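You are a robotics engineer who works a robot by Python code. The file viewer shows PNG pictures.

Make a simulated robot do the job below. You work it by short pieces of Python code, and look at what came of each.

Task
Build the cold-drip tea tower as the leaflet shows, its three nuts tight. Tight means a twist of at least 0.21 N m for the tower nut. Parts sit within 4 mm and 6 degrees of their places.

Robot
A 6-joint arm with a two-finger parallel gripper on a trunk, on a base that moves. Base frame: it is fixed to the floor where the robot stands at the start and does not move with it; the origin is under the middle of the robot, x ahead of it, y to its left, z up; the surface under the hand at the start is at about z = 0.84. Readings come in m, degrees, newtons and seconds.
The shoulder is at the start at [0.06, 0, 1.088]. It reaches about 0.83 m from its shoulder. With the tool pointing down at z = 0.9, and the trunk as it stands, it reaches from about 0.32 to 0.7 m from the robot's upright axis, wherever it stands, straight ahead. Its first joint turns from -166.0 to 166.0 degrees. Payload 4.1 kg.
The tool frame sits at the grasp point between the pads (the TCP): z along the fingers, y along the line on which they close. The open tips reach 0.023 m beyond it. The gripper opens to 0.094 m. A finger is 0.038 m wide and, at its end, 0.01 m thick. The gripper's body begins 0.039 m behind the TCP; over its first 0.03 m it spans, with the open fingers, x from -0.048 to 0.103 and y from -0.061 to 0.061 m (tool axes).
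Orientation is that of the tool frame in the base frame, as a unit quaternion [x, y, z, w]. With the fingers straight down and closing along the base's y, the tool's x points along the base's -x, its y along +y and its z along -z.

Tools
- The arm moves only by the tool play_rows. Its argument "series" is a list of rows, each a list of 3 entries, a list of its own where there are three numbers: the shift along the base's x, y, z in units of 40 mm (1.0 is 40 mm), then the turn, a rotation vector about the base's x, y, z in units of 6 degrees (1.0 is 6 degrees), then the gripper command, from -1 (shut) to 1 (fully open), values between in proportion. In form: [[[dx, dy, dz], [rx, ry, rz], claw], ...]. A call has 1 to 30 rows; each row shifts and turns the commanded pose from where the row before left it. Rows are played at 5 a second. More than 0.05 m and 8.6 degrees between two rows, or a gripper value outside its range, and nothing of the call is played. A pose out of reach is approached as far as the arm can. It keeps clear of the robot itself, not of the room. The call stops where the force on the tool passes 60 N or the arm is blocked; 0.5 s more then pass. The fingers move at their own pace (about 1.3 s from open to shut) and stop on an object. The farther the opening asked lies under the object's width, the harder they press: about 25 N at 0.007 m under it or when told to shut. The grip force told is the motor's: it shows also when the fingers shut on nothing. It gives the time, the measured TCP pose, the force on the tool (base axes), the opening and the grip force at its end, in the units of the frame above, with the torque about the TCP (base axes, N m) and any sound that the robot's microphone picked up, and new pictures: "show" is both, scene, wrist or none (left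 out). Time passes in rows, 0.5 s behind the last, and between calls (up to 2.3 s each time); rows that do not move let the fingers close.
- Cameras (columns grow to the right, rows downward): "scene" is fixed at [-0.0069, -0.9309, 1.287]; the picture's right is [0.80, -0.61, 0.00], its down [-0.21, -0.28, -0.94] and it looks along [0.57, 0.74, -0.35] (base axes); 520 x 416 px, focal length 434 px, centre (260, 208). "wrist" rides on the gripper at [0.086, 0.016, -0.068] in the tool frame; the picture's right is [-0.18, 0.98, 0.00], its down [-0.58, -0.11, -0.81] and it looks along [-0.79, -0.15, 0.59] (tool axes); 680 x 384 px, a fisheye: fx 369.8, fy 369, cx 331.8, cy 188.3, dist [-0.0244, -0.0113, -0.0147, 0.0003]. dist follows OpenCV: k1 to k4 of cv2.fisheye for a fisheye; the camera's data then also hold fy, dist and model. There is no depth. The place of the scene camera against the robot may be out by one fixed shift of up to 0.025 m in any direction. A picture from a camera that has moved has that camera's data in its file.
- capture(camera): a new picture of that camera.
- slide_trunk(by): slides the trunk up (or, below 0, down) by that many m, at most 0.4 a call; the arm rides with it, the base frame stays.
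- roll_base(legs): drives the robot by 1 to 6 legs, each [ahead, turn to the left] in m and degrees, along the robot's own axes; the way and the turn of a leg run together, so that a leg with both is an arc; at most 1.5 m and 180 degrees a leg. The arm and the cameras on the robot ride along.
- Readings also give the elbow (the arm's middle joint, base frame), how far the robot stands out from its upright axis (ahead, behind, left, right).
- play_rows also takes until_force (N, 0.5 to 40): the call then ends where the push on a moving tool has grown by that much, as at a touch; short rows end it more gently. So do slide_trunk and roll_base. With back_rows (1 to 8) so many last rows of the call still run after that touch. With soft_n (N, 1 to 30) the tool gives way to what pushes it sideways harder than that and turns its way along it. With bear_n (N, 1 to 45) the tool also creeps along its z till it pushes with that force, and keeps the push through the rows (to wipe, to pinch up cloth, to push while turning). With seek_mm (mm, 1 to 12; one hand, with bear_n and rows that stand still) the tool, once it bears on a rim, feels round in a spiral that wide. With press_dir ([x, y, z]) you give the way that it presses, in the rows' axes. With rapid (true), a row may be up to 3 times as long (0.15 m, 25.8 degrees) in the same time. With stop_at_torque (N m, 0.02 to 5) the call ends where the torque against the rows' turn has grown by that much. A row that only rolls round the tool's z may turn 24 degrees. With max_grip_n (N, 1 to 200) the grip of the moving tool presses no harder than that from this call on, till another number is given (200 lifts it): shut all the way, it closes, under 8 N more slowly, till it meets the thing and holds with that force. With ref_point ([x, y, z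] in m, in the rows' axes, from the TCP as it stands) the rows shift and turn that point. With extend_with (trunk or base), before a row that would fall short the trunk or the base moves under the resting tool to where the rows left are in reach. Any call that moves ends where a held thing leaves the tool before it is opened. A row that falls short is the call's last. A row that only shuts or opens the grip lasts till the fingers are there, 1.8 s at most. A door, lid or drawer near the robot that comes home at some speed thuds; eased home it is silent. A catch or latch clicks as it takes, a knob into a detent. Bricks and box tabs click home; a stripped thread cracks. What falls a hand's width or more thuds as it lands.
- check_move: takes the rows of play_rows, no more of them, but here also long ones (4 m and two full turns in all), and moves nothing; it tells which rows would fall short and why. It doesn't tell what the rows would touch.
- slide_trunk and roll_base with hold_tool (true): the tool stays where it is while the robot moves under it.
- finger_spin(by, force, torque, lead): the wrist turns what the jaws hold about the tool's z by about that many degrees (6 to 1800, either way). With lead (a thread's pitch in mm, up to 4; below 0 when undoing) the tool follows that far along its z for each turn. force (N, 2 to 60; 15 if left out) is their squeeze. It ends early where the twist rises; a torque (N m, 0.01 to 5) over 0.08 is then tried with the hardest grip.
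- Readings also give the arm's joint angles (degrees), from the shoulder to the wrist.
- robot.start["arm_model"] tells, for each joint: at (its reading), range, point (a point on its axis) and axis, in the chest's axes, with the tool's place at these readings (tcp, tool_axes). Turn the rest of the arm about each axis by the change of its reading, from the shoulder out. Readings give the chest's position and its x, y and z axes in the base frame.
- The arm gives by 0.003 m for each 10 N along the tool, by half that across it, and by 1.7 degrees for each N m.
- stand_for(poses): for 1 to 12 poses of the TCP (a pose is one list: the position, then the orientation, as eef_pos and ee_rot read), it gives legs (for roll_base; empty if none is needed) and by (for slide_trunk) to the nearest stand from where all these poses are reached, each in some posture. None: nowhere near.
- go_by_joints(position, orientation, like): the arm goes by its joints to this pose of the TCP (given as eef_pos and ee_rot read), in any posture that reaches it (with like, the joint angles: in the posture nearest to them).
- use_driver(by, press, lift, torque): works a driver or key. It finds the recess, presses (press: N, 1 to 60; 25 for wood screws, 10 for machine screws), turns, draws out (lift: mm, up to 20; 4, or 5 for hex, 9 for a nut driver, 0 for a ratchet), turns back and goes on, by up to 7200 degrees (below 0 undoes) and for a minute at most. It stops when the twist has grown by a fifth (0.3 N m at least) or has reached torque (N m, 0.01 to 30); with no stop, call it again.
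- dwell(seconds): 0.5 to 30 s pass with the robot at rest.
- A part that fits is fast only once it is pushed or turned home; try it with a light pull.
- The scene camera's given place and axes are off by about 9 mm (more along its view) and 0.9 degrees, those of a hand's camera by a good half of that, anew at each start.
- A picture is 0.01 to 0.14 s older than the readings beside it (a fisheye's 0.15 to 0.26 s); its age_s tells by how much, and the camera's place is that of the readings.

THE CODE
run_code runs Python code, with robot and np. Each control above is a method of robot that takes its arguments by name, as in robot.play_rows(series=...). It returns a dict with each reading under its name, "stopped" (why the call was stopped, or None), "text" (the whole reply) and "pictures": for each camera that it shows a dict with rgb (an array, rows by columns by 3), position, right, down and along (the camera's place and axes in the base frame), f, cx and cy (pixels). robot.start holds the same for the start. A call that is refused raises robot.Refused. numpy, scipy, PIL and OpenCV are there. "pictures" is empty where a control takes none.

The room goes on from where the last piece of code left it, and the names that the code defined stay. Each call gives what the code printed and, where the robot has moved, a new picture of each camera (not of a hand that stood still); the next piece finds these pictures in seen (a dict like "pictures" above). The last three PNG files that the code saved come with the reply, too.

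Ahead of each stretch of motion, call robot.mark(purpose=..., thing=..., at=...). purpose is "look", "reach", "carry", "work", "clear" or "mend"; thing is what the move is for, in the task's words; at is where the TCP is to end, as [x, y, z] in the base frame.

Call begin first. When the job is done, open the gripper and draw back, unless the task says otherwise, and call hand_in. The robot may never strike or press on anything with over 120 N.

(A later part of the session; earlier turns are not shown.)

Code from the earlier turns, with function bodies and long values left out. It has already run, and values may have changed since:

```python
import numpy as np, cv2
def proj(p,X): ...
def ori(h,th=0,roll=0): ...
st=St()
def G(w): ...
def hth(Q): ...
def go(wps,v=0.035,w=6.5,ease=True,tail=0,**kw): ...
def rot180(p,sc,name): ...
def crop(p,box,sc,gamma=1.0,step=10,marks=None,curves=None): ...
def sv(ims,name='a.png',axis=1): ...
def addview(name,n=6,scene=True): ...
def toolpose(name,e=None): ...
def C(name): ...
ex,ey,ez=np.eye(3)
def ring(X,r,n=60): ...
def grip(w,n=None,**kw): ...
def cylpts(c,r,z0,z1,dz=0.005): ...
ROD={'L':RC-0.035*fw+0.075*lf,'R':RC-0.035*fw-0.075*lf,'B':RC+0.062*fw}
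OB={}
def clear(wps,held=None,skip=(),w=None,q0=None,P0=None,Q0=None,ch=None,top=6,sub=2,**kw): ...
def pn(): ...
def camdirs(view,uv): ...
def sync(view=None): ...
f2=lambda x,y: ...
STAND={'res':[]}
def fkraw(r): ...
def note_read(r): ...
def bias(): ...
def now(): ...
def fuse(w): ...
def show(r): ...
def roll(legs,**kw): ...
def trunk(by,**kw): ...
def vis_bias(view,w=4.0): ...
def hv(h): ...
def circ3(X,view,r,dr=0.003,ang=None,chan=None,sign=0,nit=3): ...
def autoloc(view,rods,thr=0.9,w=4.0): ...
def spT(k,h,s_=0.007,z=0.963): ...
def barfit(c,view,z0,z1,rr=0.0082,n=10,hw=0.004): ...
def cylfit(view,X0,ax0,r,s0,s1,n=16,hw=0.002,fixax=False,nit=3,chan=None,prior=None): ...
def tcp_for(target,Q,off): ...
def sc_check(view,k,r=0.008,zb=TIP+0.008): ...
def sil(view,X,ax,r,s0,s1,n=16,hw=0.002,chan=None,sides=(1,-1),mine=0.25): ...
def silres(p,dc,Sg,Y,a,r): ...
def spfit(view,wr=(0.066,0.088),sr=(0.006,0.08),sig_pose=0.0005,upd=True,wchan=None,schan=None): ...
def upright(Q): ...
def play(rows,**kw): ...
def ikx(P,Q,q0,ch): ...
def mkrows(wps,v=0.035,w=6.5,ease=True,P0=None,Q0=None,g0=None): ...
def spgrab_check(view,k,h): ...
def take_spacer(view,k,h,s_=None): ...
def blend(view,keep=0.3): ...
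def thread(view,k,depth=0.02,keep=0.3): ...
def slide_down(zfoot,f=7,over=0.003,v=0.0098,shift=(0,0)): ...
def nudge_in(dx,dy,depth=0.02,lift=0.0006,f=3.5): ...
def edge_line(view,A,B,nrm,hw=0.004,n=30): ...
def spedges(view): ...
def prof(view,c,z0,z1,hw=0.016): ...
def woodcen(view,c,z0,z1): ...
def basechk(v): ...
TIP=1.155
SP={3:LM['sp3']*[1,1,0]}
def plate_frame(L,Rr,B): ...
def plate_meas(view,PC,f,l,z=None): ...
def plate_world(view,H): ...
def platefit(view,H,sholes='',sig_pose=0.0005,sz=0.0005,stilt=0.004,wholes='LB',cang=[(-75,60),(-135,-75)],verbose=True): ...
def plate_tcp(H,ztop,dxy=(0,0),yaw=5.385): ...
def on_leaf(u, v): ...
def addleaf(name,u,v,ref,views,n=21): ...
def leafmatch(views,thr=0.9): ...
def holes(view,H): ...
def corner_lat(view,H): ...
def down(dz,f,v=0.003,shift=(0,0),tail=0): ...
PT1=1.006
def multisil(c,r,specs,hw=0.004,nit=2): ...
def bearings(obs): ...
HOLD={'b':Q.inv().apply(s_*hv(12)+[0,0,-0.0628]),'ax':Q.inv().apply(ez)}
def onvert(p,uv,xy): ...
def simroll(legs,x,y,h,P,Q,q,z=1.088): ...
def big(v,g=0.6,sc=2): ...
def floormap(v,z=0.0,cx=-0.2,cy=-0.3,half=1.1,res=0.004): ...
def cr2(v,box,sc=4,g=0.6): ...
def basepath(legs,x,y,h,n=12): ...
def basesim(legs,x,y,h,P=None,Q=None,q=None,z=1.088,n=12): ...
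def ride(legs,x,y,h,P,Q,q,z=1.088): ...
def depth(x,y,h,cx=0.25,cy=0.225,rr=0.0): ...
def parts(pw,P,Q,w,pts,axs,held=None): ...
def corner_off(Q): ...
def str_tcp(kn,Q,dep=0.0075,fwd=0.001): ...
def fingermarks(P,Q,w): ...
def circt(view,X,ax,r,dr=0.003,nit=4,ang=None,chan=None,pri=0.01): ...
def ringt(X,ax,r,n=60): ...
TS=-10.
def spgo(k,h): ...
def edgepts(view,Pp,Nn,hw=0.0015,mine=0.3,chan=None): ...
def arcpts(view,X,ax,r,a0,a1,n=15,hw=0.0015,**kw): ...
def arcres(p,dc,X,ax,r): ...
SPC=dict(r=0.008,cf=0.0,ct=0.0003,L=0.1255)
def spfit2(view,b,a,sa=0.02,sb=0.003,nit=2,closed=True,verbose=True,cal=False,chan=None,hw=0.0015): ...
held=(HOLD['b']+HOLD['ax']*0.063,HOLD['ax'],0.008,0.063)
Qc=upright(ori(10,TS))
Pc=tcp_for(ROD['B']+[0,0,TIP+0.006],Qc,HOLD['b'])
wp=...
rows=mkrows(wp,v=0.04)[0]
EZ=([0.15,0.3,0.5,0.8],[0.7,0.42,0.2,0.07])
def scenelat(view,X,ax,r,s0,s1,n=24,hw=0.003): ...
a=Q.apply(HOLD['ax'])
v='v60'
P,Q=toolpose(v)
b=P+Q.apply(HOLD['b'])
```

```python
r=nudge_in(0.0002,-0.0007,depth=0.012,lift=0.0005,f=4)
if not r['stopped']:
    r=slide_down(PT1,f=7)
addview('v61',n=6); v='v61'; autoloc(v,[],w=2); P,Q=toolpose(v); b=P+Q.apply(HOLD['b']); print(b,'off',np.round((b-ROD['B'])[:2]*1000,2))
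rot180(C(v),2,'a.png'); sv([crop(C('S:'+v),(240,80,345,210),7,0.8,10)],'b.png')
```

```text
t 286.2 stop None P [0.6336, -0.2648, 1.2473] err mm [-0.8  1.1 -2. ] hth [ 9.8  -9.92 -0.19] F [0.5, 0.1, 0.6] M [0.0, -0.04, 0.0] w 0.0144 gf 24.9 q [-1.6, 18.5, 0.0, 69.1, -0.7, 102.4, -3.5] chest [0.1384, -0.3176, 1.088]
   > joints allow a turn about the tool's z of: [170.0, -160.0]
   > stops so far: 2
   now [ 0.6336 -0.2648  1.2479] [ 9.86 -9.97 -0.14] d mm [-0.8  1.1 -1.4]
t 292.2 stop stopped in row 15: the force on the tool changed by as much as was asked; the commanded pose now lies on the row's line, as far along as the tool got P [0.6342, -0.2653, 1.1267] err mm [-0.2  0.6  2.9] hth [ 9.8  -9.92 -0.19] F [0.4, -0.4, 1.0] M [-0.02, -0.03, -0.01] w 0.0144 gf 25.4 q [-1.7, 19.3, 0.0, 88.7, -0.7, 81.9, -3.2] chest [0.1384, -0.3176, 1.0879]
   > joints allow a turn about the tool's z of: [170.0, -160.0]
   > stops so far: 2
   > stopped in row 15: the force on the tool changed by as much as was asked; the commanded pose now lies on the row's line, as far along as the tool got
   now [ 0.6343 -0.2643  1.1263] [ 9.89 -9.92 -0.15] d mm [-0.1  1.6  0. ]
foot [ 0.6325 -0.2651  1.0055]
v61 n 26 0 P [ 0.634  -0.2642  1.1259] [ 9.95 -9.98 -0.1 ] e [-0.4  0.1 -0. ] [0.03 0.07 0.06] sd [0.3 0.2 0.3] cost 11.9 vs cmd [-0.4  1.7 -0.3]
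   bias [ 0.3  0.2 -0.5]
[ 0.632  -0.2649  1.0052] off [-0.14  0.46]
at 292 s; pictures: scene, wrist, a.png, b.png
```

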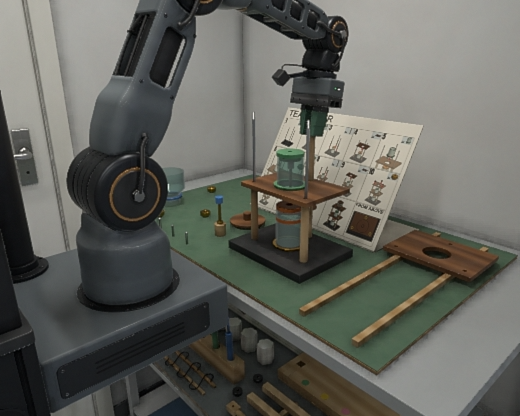

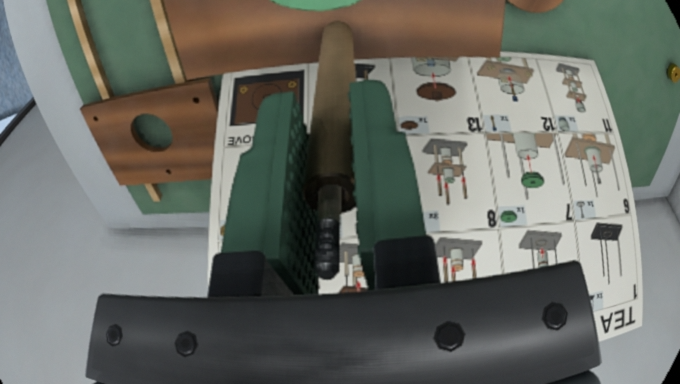

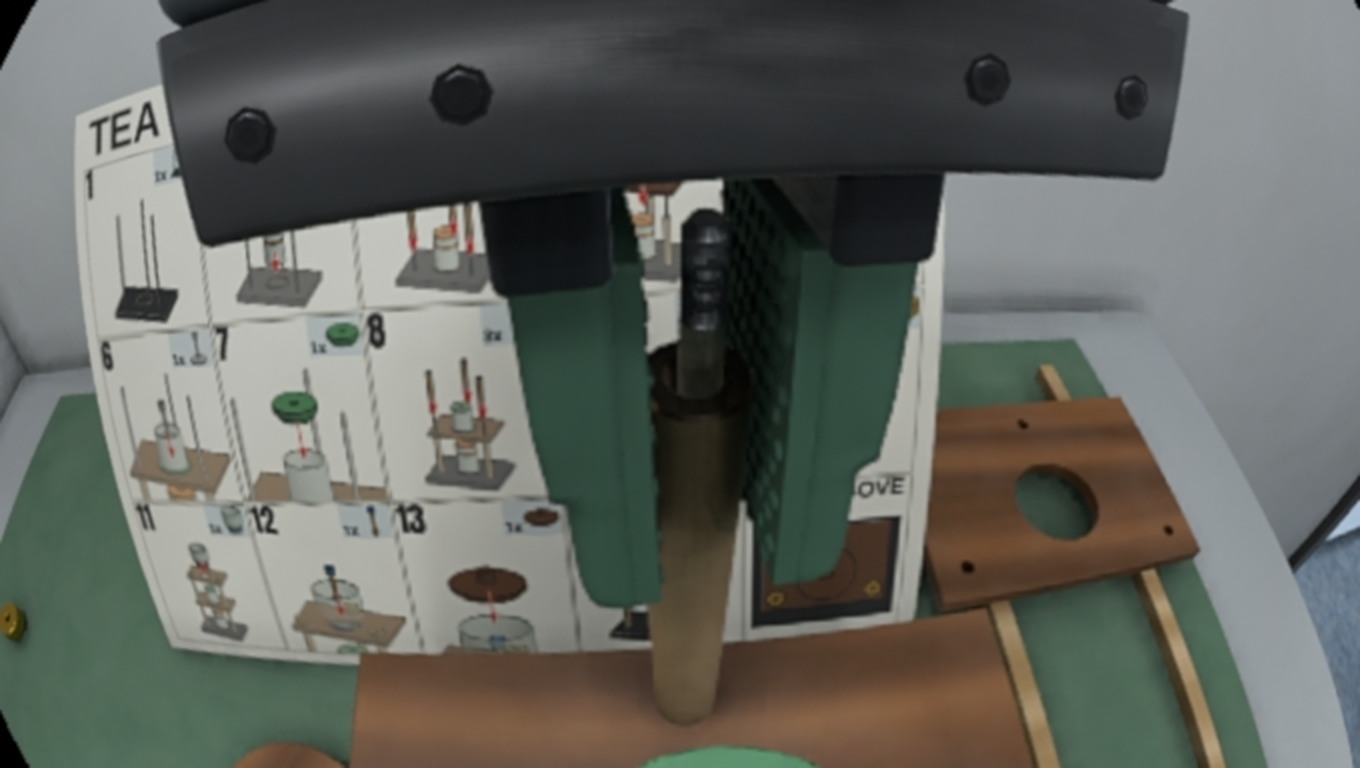

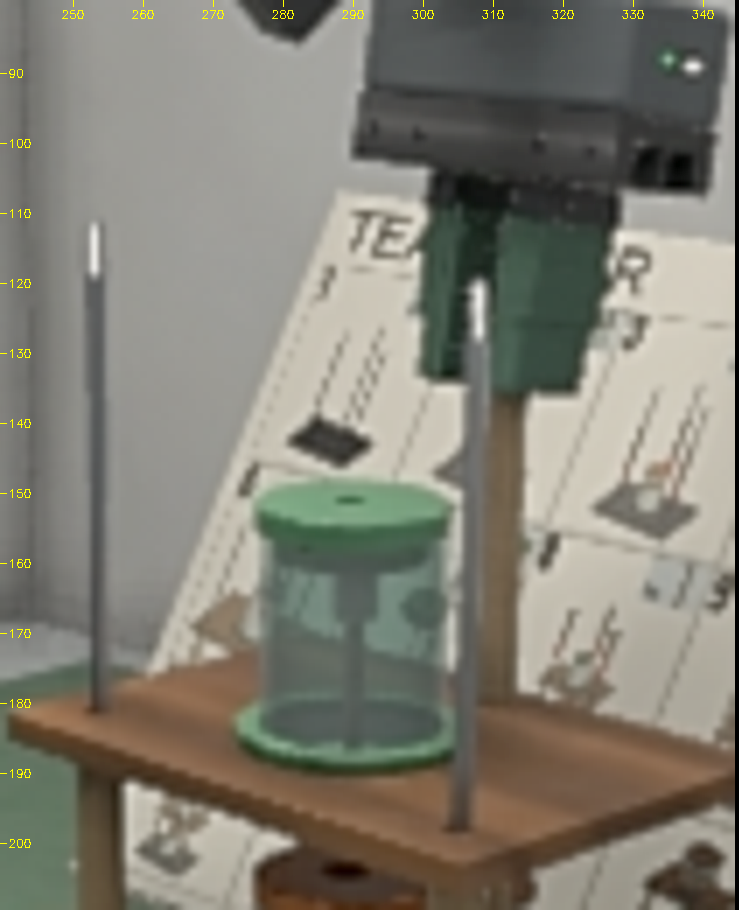

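```python
OB['spB2']=cylpts(ROD['B'],0.008,1.006,1.132)
Pg,Qg=spgo(2,75); Pg=Pg+[0.0004,-0.0006,0]
wp=[(st.P+[0,0,0.04],None,G(0.034)),((0.622,-0.245,1.205),ori(14,TS),G(0.036)),((0.52,-0.09,1.205),ori(38,TS),G(0.036)),((0.41,0.10,1.075),ori(69,TS),G(0.036)),(Pg+[0,0,0.045],Qg,G(0.036)),(Pg,Qg,G(0.036))]
q=clear(wp,top=8,g0=G(0.034),v=0.04)
robot.mark(purpose='clear',thing='spacer',at=[0.634,-0.265,1.19])
grip(0.034)
robot.mark(purpose='reach',thing='spacer',at=list(map(float,Pg)))
go(wp,v=0.04); pn()
addview('v62'); v='v62'; P,Q=toolpose(v)
b,a,x=spfit2(v,SP[2]+[0,0.001,0.8487],ez.copy(),sa=0.002,sb=np.array([0.003,0.003,0.0006]),closed=False,chan=(1,-0.6,-0.4))
print('rel',np.round([(b-P)@hv(75)*1000,(b-P)@hv(165)*1000],1))
rot180(C(v),2,'a.png')
```

```text
21 rows; ik err 0 q end [-62.8  40.5   0.   83.5  -1.4  65.9  -6.6] max dq [5.9 5.3 0.  4.5 0.3 6.1 1.4] min [-62.8   8.7   0.   80.   -1.4  65.9  -6.7] max [-1.4 40.5  0.  90.6 -0.4 93.6 -2.2]
   [('rail', 'rodB', 8, 0), ('body', 'rodB', 8, 0), ('fing', 'spB2', 8, 0), ('fing', 'sp2', 10, 18), ('fing', 'rodB', 13, 0), ('body', 'sp1', 24, 21), ('fing', 'sp1', 25, 21), ('fing', 'glid', 31, 0)]
t 292.9 stop None P [0.6341, -0.2652, 1.1266] err mm [-0.3  0.7  0.3] hth [ 9.8  -9.92 -0.19] F [-0.7, 0.0, -0.5] M [0.0, -0.05, 0.02] w 0.0346 gf 0.0 q [-1.7, 19.3, 0.0, 88.7, -0.7, 81.9, -3.2] chest [0.1384, -0.3176, 1.088]
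   > mean force: [-0.56, -0.29, 0.53]
   > joints allow a turn about the tool's z of: [170.0, -160.0]
   > stops so far: 2
t 297.4 stop None P [0.3897, 0.1489, 0.9686] err mm [-1.5  0.9 -0.7] hth [74.94 -9.78 -0.31] F [-0.1, -0.1, -0.6] M [0.0, 0.0, -0.05] w 0.0364 gf 0.0 q [-63.1, 40.6, 0.0, 83.3, -1.6, 65.8, -6.0] chest [0.1383, -0.3175, 1.088]
   > joints allow a turn about the tool's z of: [170.0, -160.0]
   > stops so far: 2
   now [0.39   0.15   0.9687] [74.87 -9.78 -0.31] d mm [-1.2  1.9 -0.6]
v62 foot [0.3898 0.148  0.8466] shift [-0.55 -0.01 -2.07] lean [-0.06  0.07] dr [ 0.03 -0.07 -0.01] n 36 13 7 cost 40.6 sd [0.09 0.17 0.3 ] hand [-18.49   0.28 120.69] [ 0.169  -0.004  -0.9856]
rel [-2.3 -0.4]
at 297 s; pictures: scene, wrist, a.png
```

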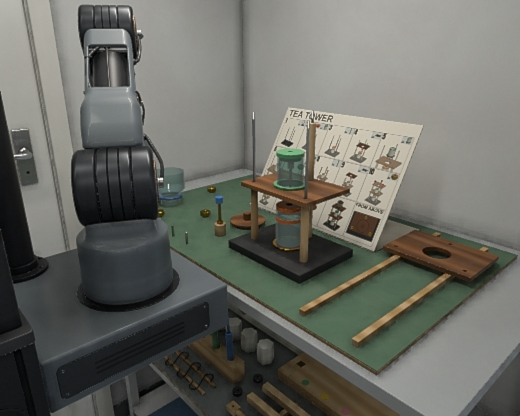

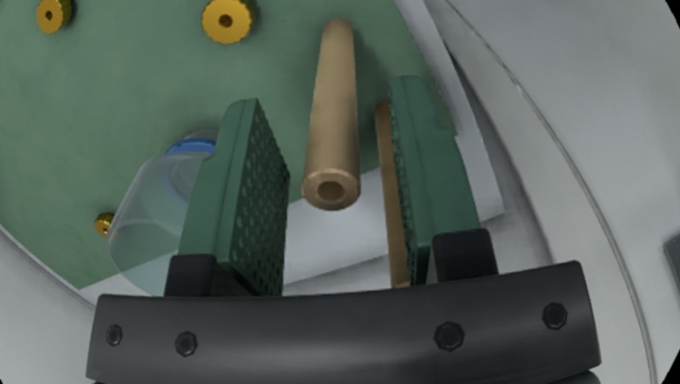

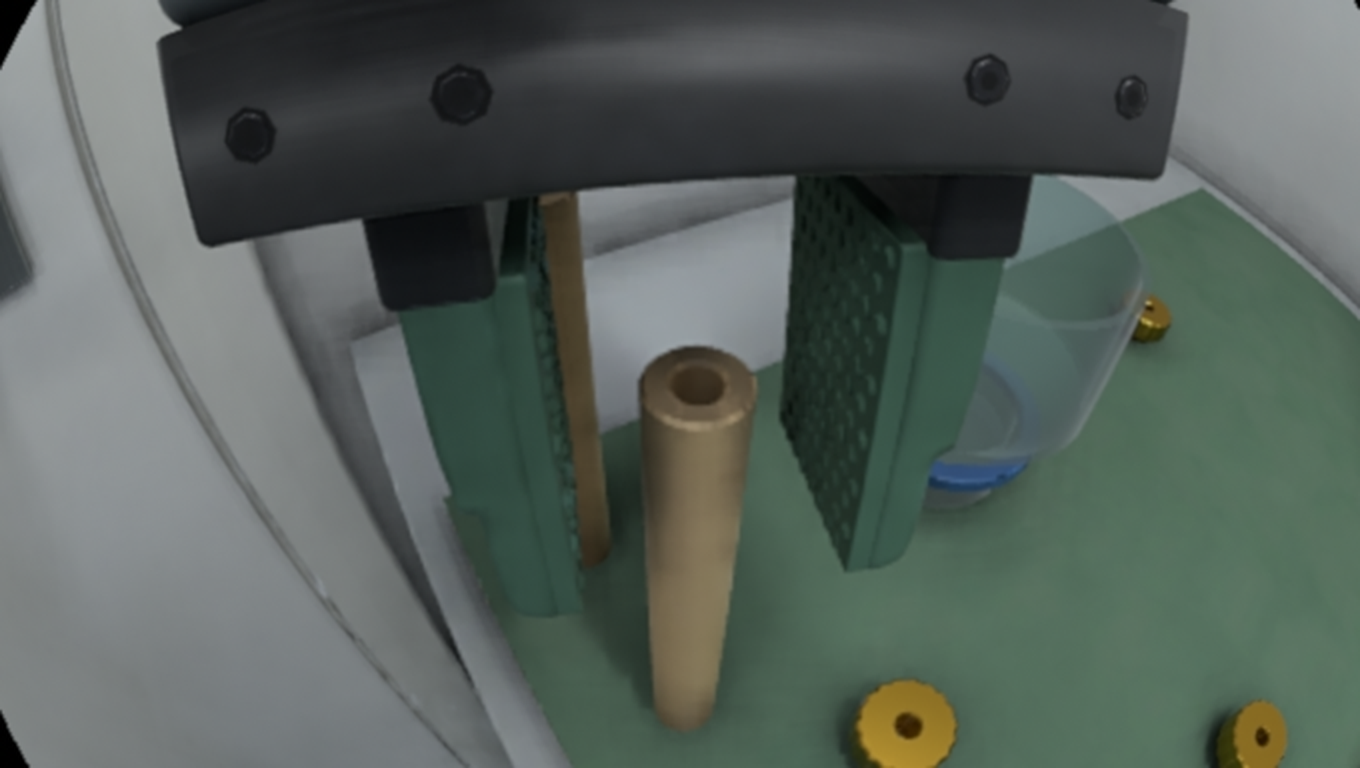

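```python
def sp_take(name,k,b):
    grip(0.0,25); addview(name,n=8); P,Q=toolpose(name)
    b,a,x=spfit2(name,b,ez.copy(),sa=0.002,sb=np.array([0.003,0.003,0.0015]),closed=True,chan=(1,-0.6,-0.4))
    HOLD['b']=Q.inv().apply(b-P); HOLD['ax']=Q.inv().apply(a); OB.pop('sp%d'%k,None)
    return (HOLD['b']+HOLD['ax']*0.063,HOLD['ax'],0.008,0.063)
def sp_view(v,k):
    addview(v,n=8); autoloc(v,[(k,1.02,1.12)]); P,Q=toolpose(v); b0=P+Q.apply(HOLD['b']); a0=Q.apply(HOLD['ax'])
    b,a,x=spfit2(v,b0,a0,sa=0.005,sb=0.0005); print('off: held',np.round((b0-ROD[k])[:2]*1000,2),'fit',np.round((b-ROD[k])[:2]*1000,2),'scene resid',scenelat(v,b0,a0,0.008,0.008,0.07))
    u,w_=np.round(proj(C('S:'+v),b)).astype(int)
    sv([crop(C(v),(280,0,390,120),8,0.7,20,curves=[ringt(b0,a0,0.008,30),ring(ROD[k]+[0,0,1.12],0.003,12),ring(ROD[k]+[0,0,1.09],0.003,12)]),crop(C('S:'+v),(u-22,w_-65,u+22,w_+30),10,0.8,10,curves=[ringt(b0,a0,0.008,30),ring(ROD[k]+[0,0,TIP],0.003,12)])],'b.png')
    return b0,b
held=sp_take('g_sp2',2,b)
Qc=upright(ori(14,TS)); Pc=tcp_for(ROD['R']+[0,-0.0007,TIP+0.006],Qc,HOLD['b']); print(Pc,hth(Qc))
wp=[(st.P+[0,0,0.042],None),((0.41,0.085,1.14),ori(64,TS)),((0.455,-0.10,1.28),ori(38,TS)),((Pc[0]-0.015,Pc[1]+0.04,1.297),ori(17,TS)),(Pc,Qc)]
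clear(wp,held=held,w=0.016,top=6,v=0.04)
```

```text
t 298.4 stop None P [0.3908, 0.1495, 0.9686] err mm [-0.4  1.5 -0.7] hth [74.94 -9.78 -0.31] F [0.0, -0.7, -0.1] M [0.0, 0.03, 0.02] w 0.0144 gf 25.1 q [-63.0, 40.6, 0.0, 83.3, -1.6, 65.8, -6.1] chest [0.1383, -0.3175, 1.088]
   > mean force: [-0.09, -0.02, 0.02]
   > joints allow a turn about the tool's z of: [170.0, -160.0]
   > stops so far: 2
g_sp2 foot [0.3912 0.1486 0.8479] shift [1.38 0.64 1.3 ] lean [-0.26  0.01] dr [ 0.07 -0.03 -0.  ] n 42 13 7 cost 57.1 sd [0.09 0.17 0.33] hand [-19.32  -0.04 119.4 ] [ 0.1709 -0.0008 -0.9853]
[ 0.544  -0.349   1.2819] [14.   -9.84 -0.04]
22 rows; ik err 0 q end [  9.4   1.1   0.   85.3  -3.2 102.8 -18.9] max dq [6.8 4.6 0.  2.1 0.6 4.5 3.4] min [-62.8  -4.9   0.   80.9  -3.2  65.9 -18.9] max [  9.4  40.5   0.   90.3   0.5 105.5   2.7]
   [('held', 'rodR', 3, 22), ('body', 'sp1', 24, 0), ('fing', 'sp1', 25, 0), ('rail', 'sp1', 35, 0), ('held', 'rodL', 36, 15), ('held', 'nut3', 37, 0)]
at 298 s; pictures: scene, wrist
```

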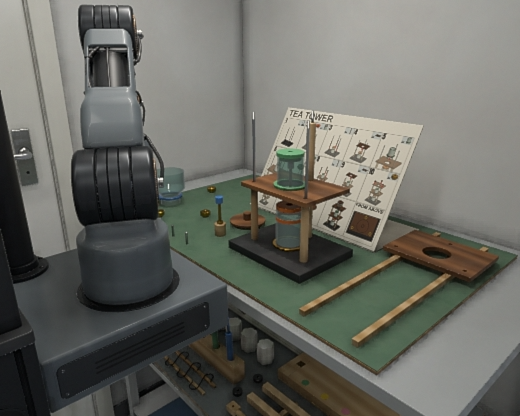

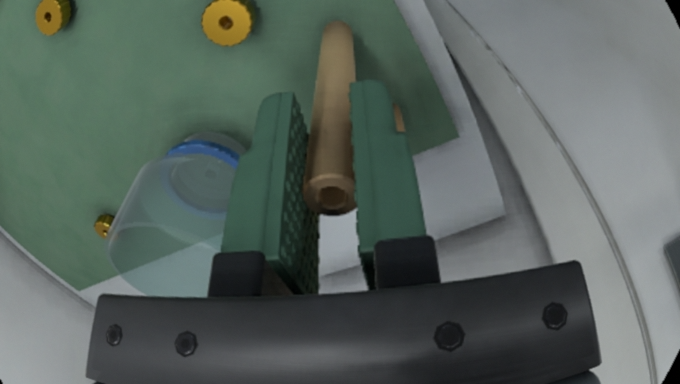

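```python
HOLD['b']=np.array([-0.0191,-0.0001,0.1193]); Pc=tcp_for(ROD['R']+[0,-0.0007,TIP+0.006],Qc,HOLD['b']); wp[-1]=(Pc,Qc)
robot.mark(purpose='carry',thing='spacer',at=[float(Pc[0]),float(Pc[1]),1.127])
go(wp,v=0.04,ease=EZ); pn()
b0,b=sp_view('v63','R')
```

```text
t 303.4 stop None P [0.5427, -0.3487, 1.2817] err mm [-1.5  0.2 -0.1] hth [13.96 -9.61 -0.1 ] F [0.0, -1.0, -0.8] M [0.01, 0.04, 0.04] w 0.0144 gf 25.2 q [9.1, 0.7, 0.0, 85.7, -3.2, 102.8, -18.7] chest [0.1384, -0.3176, 1.088]
   > joints allow a turn about the tool's z of: [190.0, -150.0]
   > stops so far: 2
   now [ 0.5425 -0.3476  1.282 ] [14.01 -9.66 -0.09] d mm [-1.7  1.3  0.2]
R v63 3 off [-2.  -2.  -1.2] w 6.0
v63 n 27 1 P [ 0.5421 -0.3463  1.2821] [14.09 -9.66  0.1 ] e [-0.5  1.2  0. ] [0.19 0.04 0.08] sd [0.5 0.3 0.4] cost 11.1 vs cmd [-2.1  2.7  0.3]
   bias [ 0.2  0.2 -0.5]
v63 foot [ 0.541  -0.3463  1.1618] shift [0.05 0.18 0.44] lean [-0.38 -0.15] dr [ 0.04 -0.01  0.  ] n 42 13 7 cost 122.2 sd [0.18 0.03 0.38] hand [-19.12   0.06 118.85] [ 0.1748  0.0008 -0.9846]
off: held [-1.75  2.35] fit [-1.7   2.52] scene resid (-0.68, -0.19)
at 303 s; pictures: scene, wrist, b.png
```

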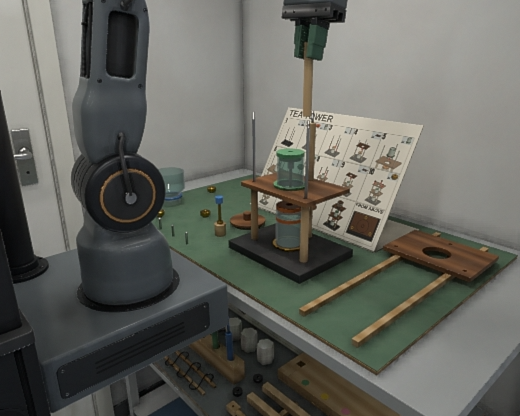

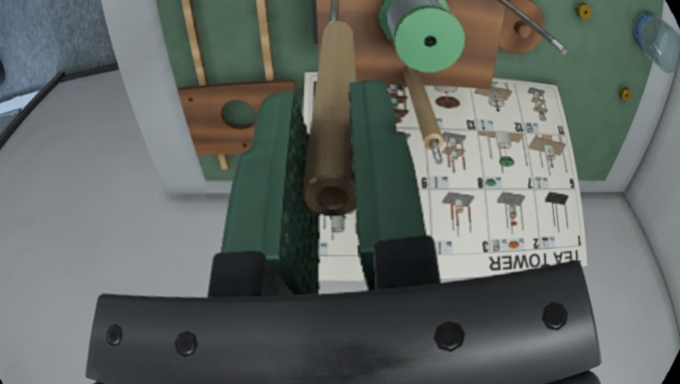

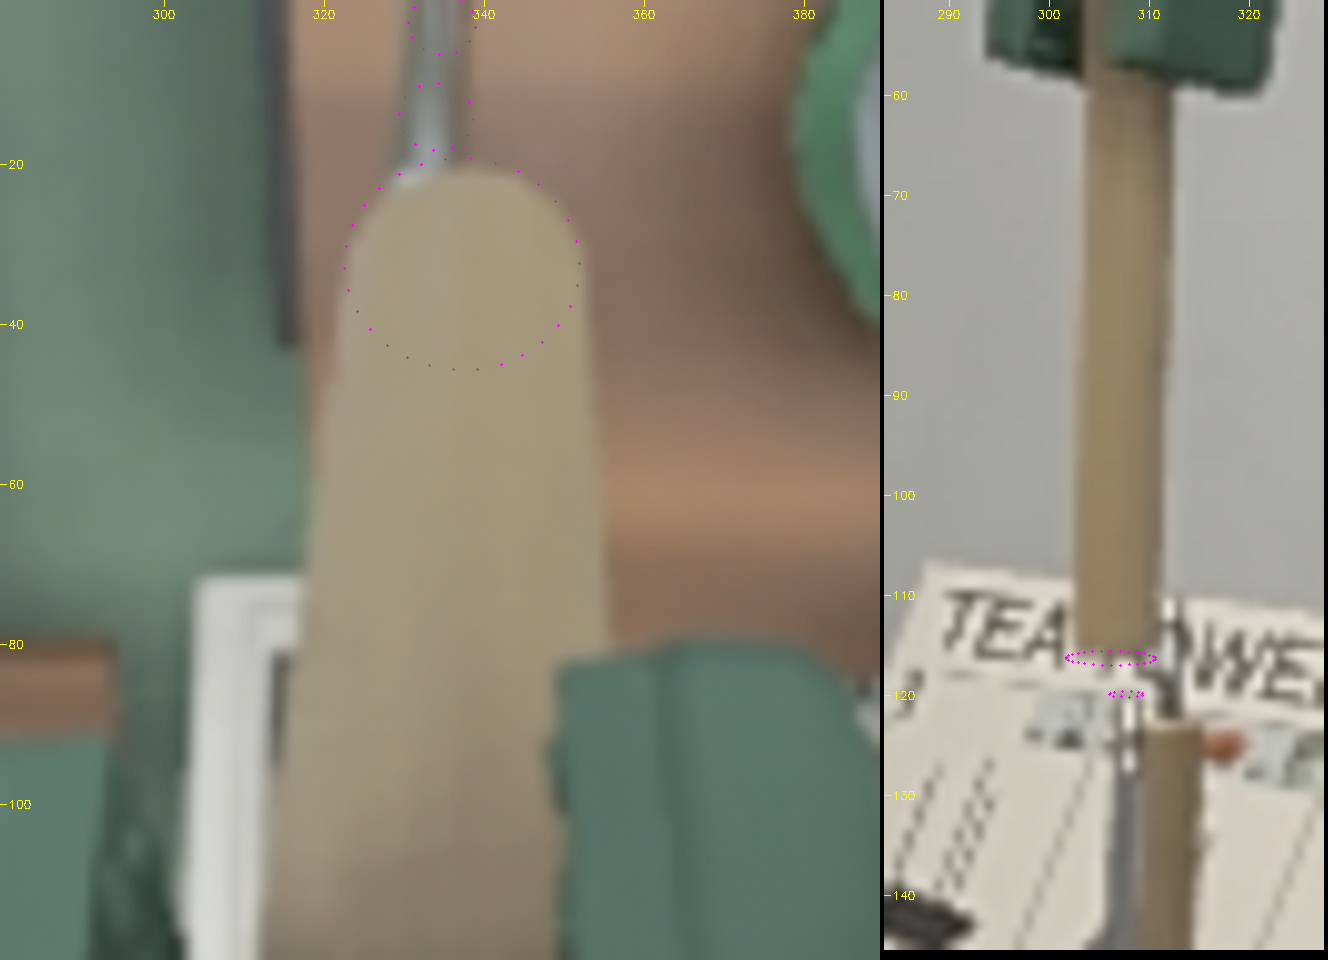

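```python
STAND['res'].pop(); b0,b=sp_view('v63b','R')
```

```text
R v63b 3 off [-2.  -2.  -1.2] w 6.1
v63b n 27 1 P [ 0.5421 -0.3463  1.2821] [14.09 -9.66  0.1 ] e [-0.5  1.2  0. ] [0.19 0.04 0.08] sd [0.5 0.3 0.4] cost 11.1 vs cmd [-2.1  2.7  0.3]
   bias [ 0.2  0.2 -0.5]
v63b foot [ 0.541  -0.3463  1.1617] shift [0.06 0.16 0.38] lean [-0.36 -0.12] dr [ 0.05 -0.02  0.  ] n 42 13 7 cost 117.8 sd [0.18 0.03 0.38] hand [-19.13   0.04 118.91] [ 0.1742  0.0012 -0.9847]
off: held [-1.75  2.35] fit [-1.69  2.5 ] scene resid (-0.68, -0.19)
at 303 s; pictures: b.png
```

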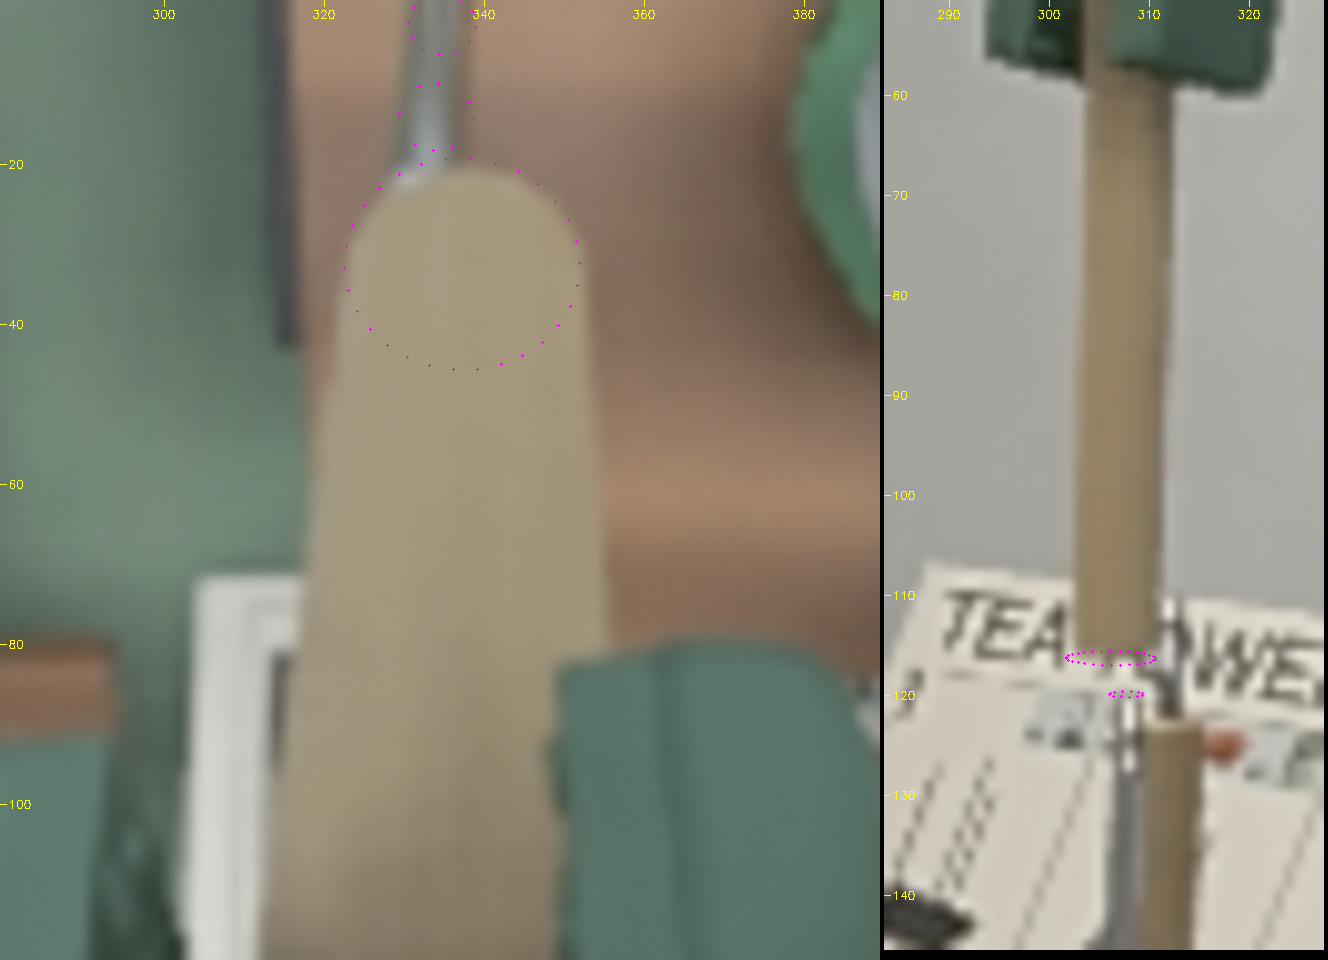

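```python
play([[[0.0005/0.04,-0.0007/0.04,-0.0015/0.04],[0,0,0],st.g],[[0,0,-0.0015/0.04],[0,0,0],st.g],[[0,0,0],[0,0,0],st.g]]); pn()
b0,b=sp_view('v64','R')
```

```text
t 304.1 stop None P [0.5441, -0.3488, 1.2793] err mm [-0.6  0.8  0.5] hth [13.96 -9.61 -0.1 ] F [-0.1, -1.6, 0.1] M [-0.01, 0.02, -0.01] w 0.0144 gf 25.2 q [9.2, 0.8, 0.0, 86.2, -3.2, 102.1, -18.8] chest [0.1384, -0.3176, 1.088]
   > joints allow a turn about the tool's z of: [190.0, -150.0]
   > stops so far: 2
   now [ 0.5439 -0.3481  1.2787] [14.02 -9.62 -0.1 ] d mm [-0.8  1.5 -0.1]
R v64 3 off [-0.6 -0.6 -0.6] w 6.0
v64 n 27 1 P [ 0.5435 -0.3476  1.2788] [14.07 -9.65  0.  ] e [-0.3  0.4  0. ] [0.09 0.06 0.04] sd [0.4 0.3 0.4] cost 6.6 vs cmd [-1.2  2.1 -0.1]
   bias [ 0.2  0.2 -0.5]
v64 foot [ 0.5425 -0.3478  1.1585] shift [0.14 0.14 0.57] lean [-0.47  0.03] dr [ 0.07 -0.03  0.  ] n 42 13 7 cost 75.2 sd [0.19 0.03 0.41] hand [-19.17   0.   118.71] [ 0.1754  0.0026 -0.9845]
off: held [-0.34  0.86] fit [-0.21  1.01] scene resid (-0.29, -0.14)
at 304 s; pictures: scene, wrist, b.png
```

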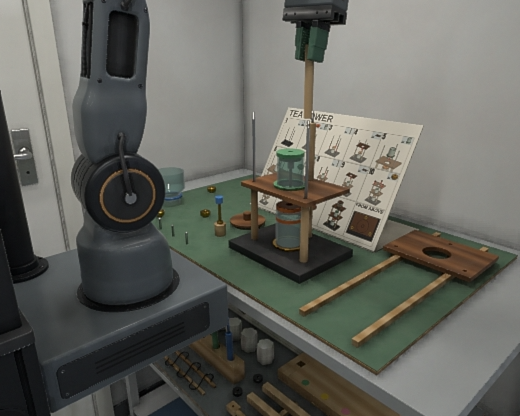

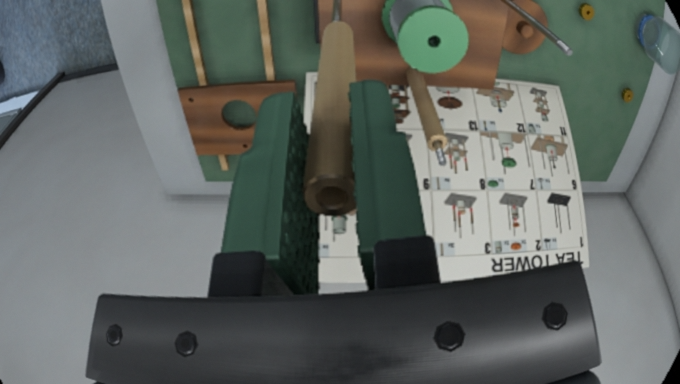

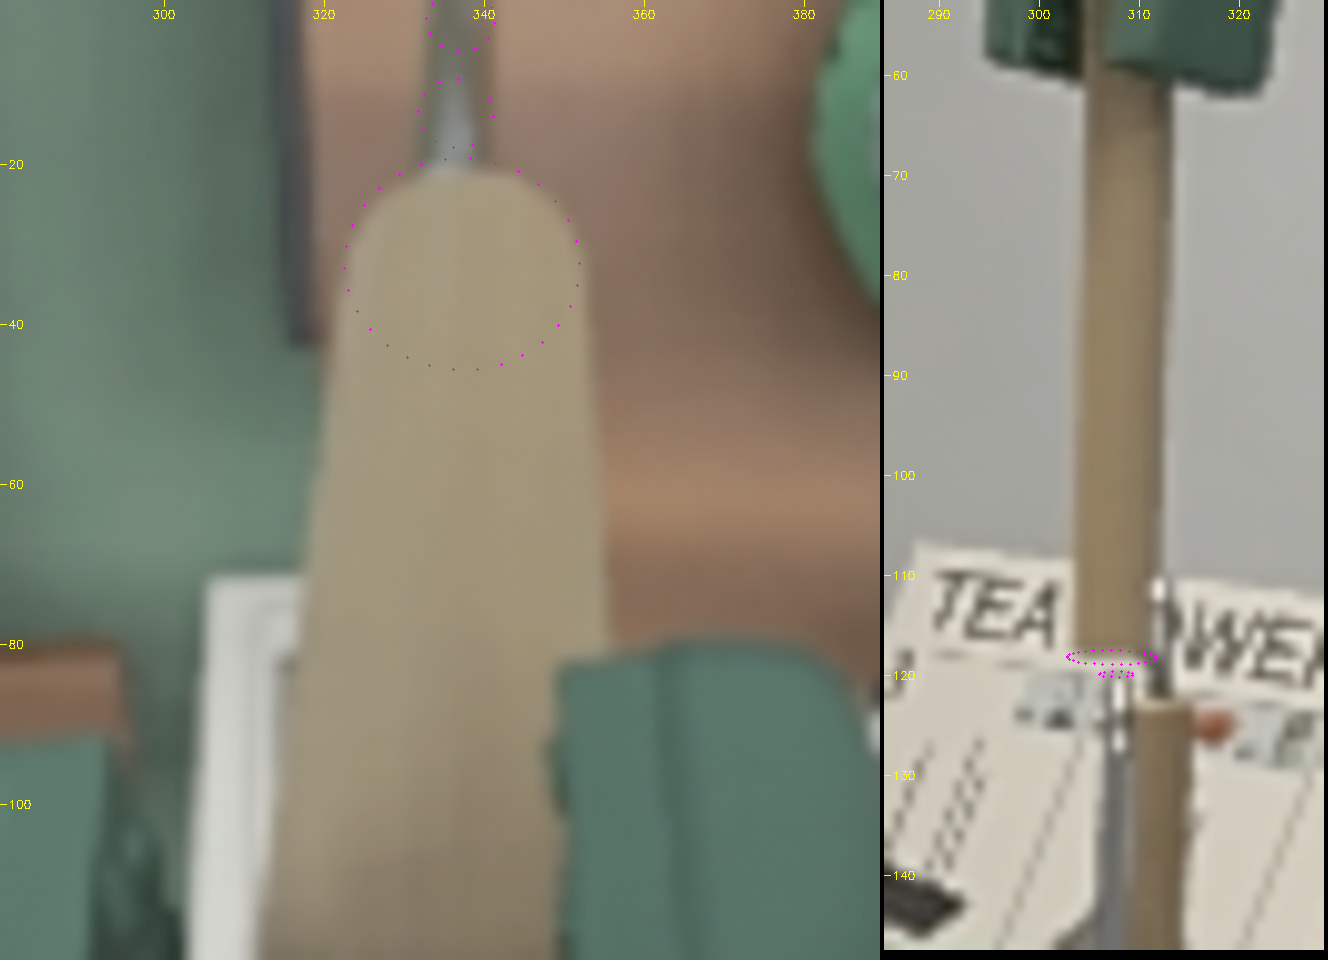

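```python
r=down(0.026,3.5,v=0.0028,shift=(0.0,-0.0009))
if not r['stopped']:
    r=slide_down(PT1,f=7,shift=(0.0003,0))
addview('v65',n=6); v='v65'; autoloc(v,[],w=2); P,Q=toolpose(v); b=P+Q.apply(HOLD['b']); print(b,'off',np.round((b-ROD['R'])[:2]*1000,2))
rot180(C(v),2,'a.png')
```

```text
t 306.6 stop None P [0.5449, -0.3501, 1.2527] err mm [ 0.2  0.4 -0.1] hth [13.96 -9.61 -0.1 ] F [-0.1, 0.0, 0.2] M [0.0, 0.03, -0.02] w 0.0144 gf 24.7 q [9.4, 0.3, 0.0, 91.2, -3.2, 97.7, -18.8] chest [0.1384, -0.3176, 1.088]
   > joints allow a turn about the tool's z of: [190.0, -150.0]
   > stops so far: 2
   now [ 0.5441 -0.3495  1.2526] [14.05 -9.67 -0.08] d mm [-0.6  1.1 -0.2]
t 312.2 stop None P [0.5456, -0.349, 1.1255] err mm [0.6 1.5 1.7] hth [14.09 -9.86 -0.28] F [0.3, 0.4, 5.9] M [0.0, 0.07, -0.01] w 0.0144 gf 25.3 q [9.3, 2.9, 0.0, 110.0, -3.5, 76.4, -17.3] chest [0.1381, -0.3176, 1.0881]
   > joints allow a turn about the tool's z of: [190.0, -150.0]
   > stops so far: 2
   now [ 0.5446 -0.3493  1.1256] [14.06 -9.86 -0.3 ] d mm [-0.4  1.2  1.7]
foot [ 0.5432 -0.3504  1.0047]
v65 n 15 0 P [ 0.5444 -0.3489  1.1254] [14.06 -9.86 -0.22] e [-0.2  0.5  0.2] [0.08 0.02 0.  ] sd [0.4 0.4 0.5] cost 2.9 vs cmd [-0.6  1.7  1.6]
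   bias [ 0.3  0.2 -0.5]
[ 0.543  -0.3498  1.0046] off [ 0.27 -1.01]
at 312 s; pictures: scene, wrist, a.png
```

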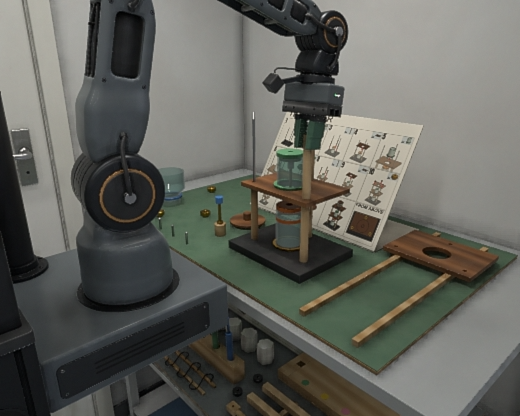

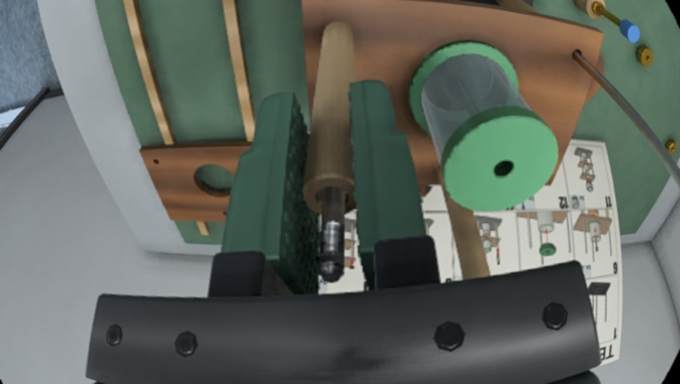

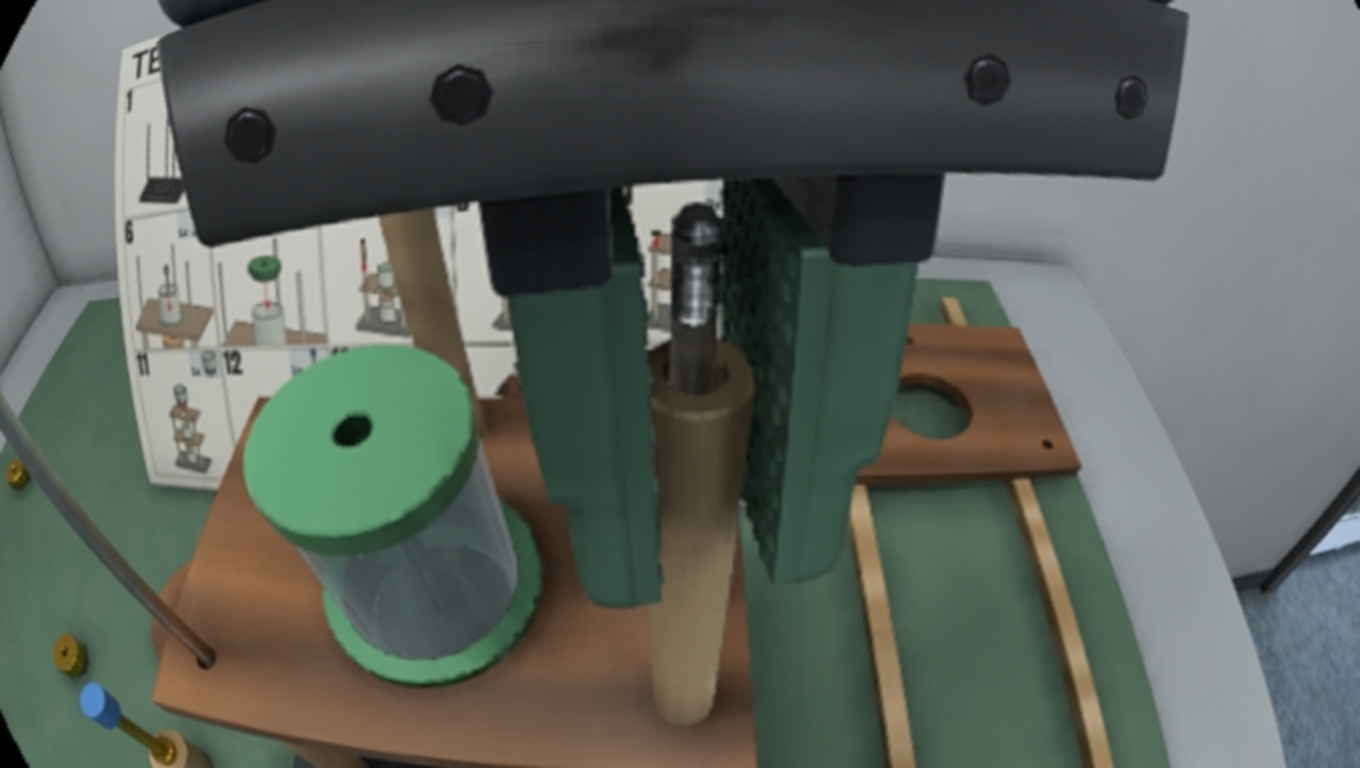

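```python
OB['spR2']=cylpts(ROD['R'],0.008,1.006,1.132)
Pg,Qg=spgo(1,75); Pg=Pg+[0.0004,-0.0006,0]
wp=[(st.P+[0,0,0.04],None,G(0.034)),((0.535,-0.33,1.205),ori(18,TS),G(0.036)),((0.46,-0.10,1.20),ori(45,TS),G(0.036)),((0.395,0.155,1.075),ori(71,TS),G(0.036)),(Pg+[0,0,0.045],Qg,G(0.036)),(Pg,Qg,G(0.036))]
q=clear(wp,top=8,g0=G(0.034),v=0.04)
robot.mark(purpose='clear',thing='spacer',at=[0.544,-0.349,1.19])
grip(0.034)
robot.mark(purpose='reach',thing='spacer',at=list(map(float,Pg)))
go(wp,v=0.04); pn()
addview('v66'); v='v66'; P,Q=toolpose(v)
b,a,x=spfit2(v,SP[1]+[0,0.001,0.848],ez.copy(),sa=0.002,sb=np.array([0.003,0.003,0.001]),closed=False,chan=(1,-0.6,-0.4))
print('rel',np.round([(b-P)@hv(75)*1000,(b-P)@hv(165)*1000],1))
rot180(C(v),2,'a.png')
```

```text
23 rows; ik err 0 q end [-65.5  50.7   0.   65.2  -0.8  74.1  -4.3] max dq [7.6 6.8 0.  7.  0.6 6.7 3.2] min [-65.5  -5.8   0.   62.6  -3.3  74.1 -19.1] max [  9.5  50.7   0.  110.   -0.2  89.5  -0.9]
   [('body', 'rodR', 6, 0), ('rail', 'rodR', 6, 0), ('fing', 'spR2', 7, 1), ('fing', 'sp1', 10, 20), ('fing', 'rodR', 12, 0), ('fing', 'glid', 26, 0), ('fing', 'rodL', 27, 7), ('rail', 'spR2', 30, 0)]
t 313.4 stop None P [0.5455, -0.3489, 1.1255] err mm [0.5 1.6 1.7] hth [14.09 -9.86 -0.28] F [-0.1, 0.3, 0.6] M [0.03, -0.04, -0.01] w 0.0344 gf 0.1 q [9.3, 2.8, 0.0, 110.1, -3.4, 76.4, -17.3] chest [0.1384, -0.3176, 1.088]
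   > mean force: [0.2, -0.03, 0.04]
   > joints allow a turn about the tool's z of: [190.0, -150.0]
   > stops so far: 2
t 318.3 stop None P [0.3839, 0.2074, 0.9689] err mm [-1.7 -0.1 -0.4] hth [74.85 -9.94 -0.34] F [-0.5, -0.4, -0.1] M [0.0, 0.01, -0.01] w 0.0363 gf 0.0 q [-65.8, 50.6, 0.0, 65.4, -1.1, 73.9, -3.8] chest [0.1384, -0.3175, 1.088]
   > joints allow a turn about the tool's z of: [170.0, -160.0]
   > stops so far: 2
   now [0.3841 0.208  0.9684] [74.89 -9.94 -0.33] d mm [-1.5  0.5 -0.9]
v66 foot [0.385  0.2077 0.8459] shift [ 0.28  0.32 -2.11] lean [0.04 0.27] dr [ 0.   -0.03 -0.01] n 36 13 7 cost 57.3 sd [0.09 0.16 0.34] hand [-21.06  -0.25 120.77] [ 0.1681 -0.0053 -0.9858]
rel [-0.1 -1. ]
at 318 s; pictures: scene, wrist, a.png
```

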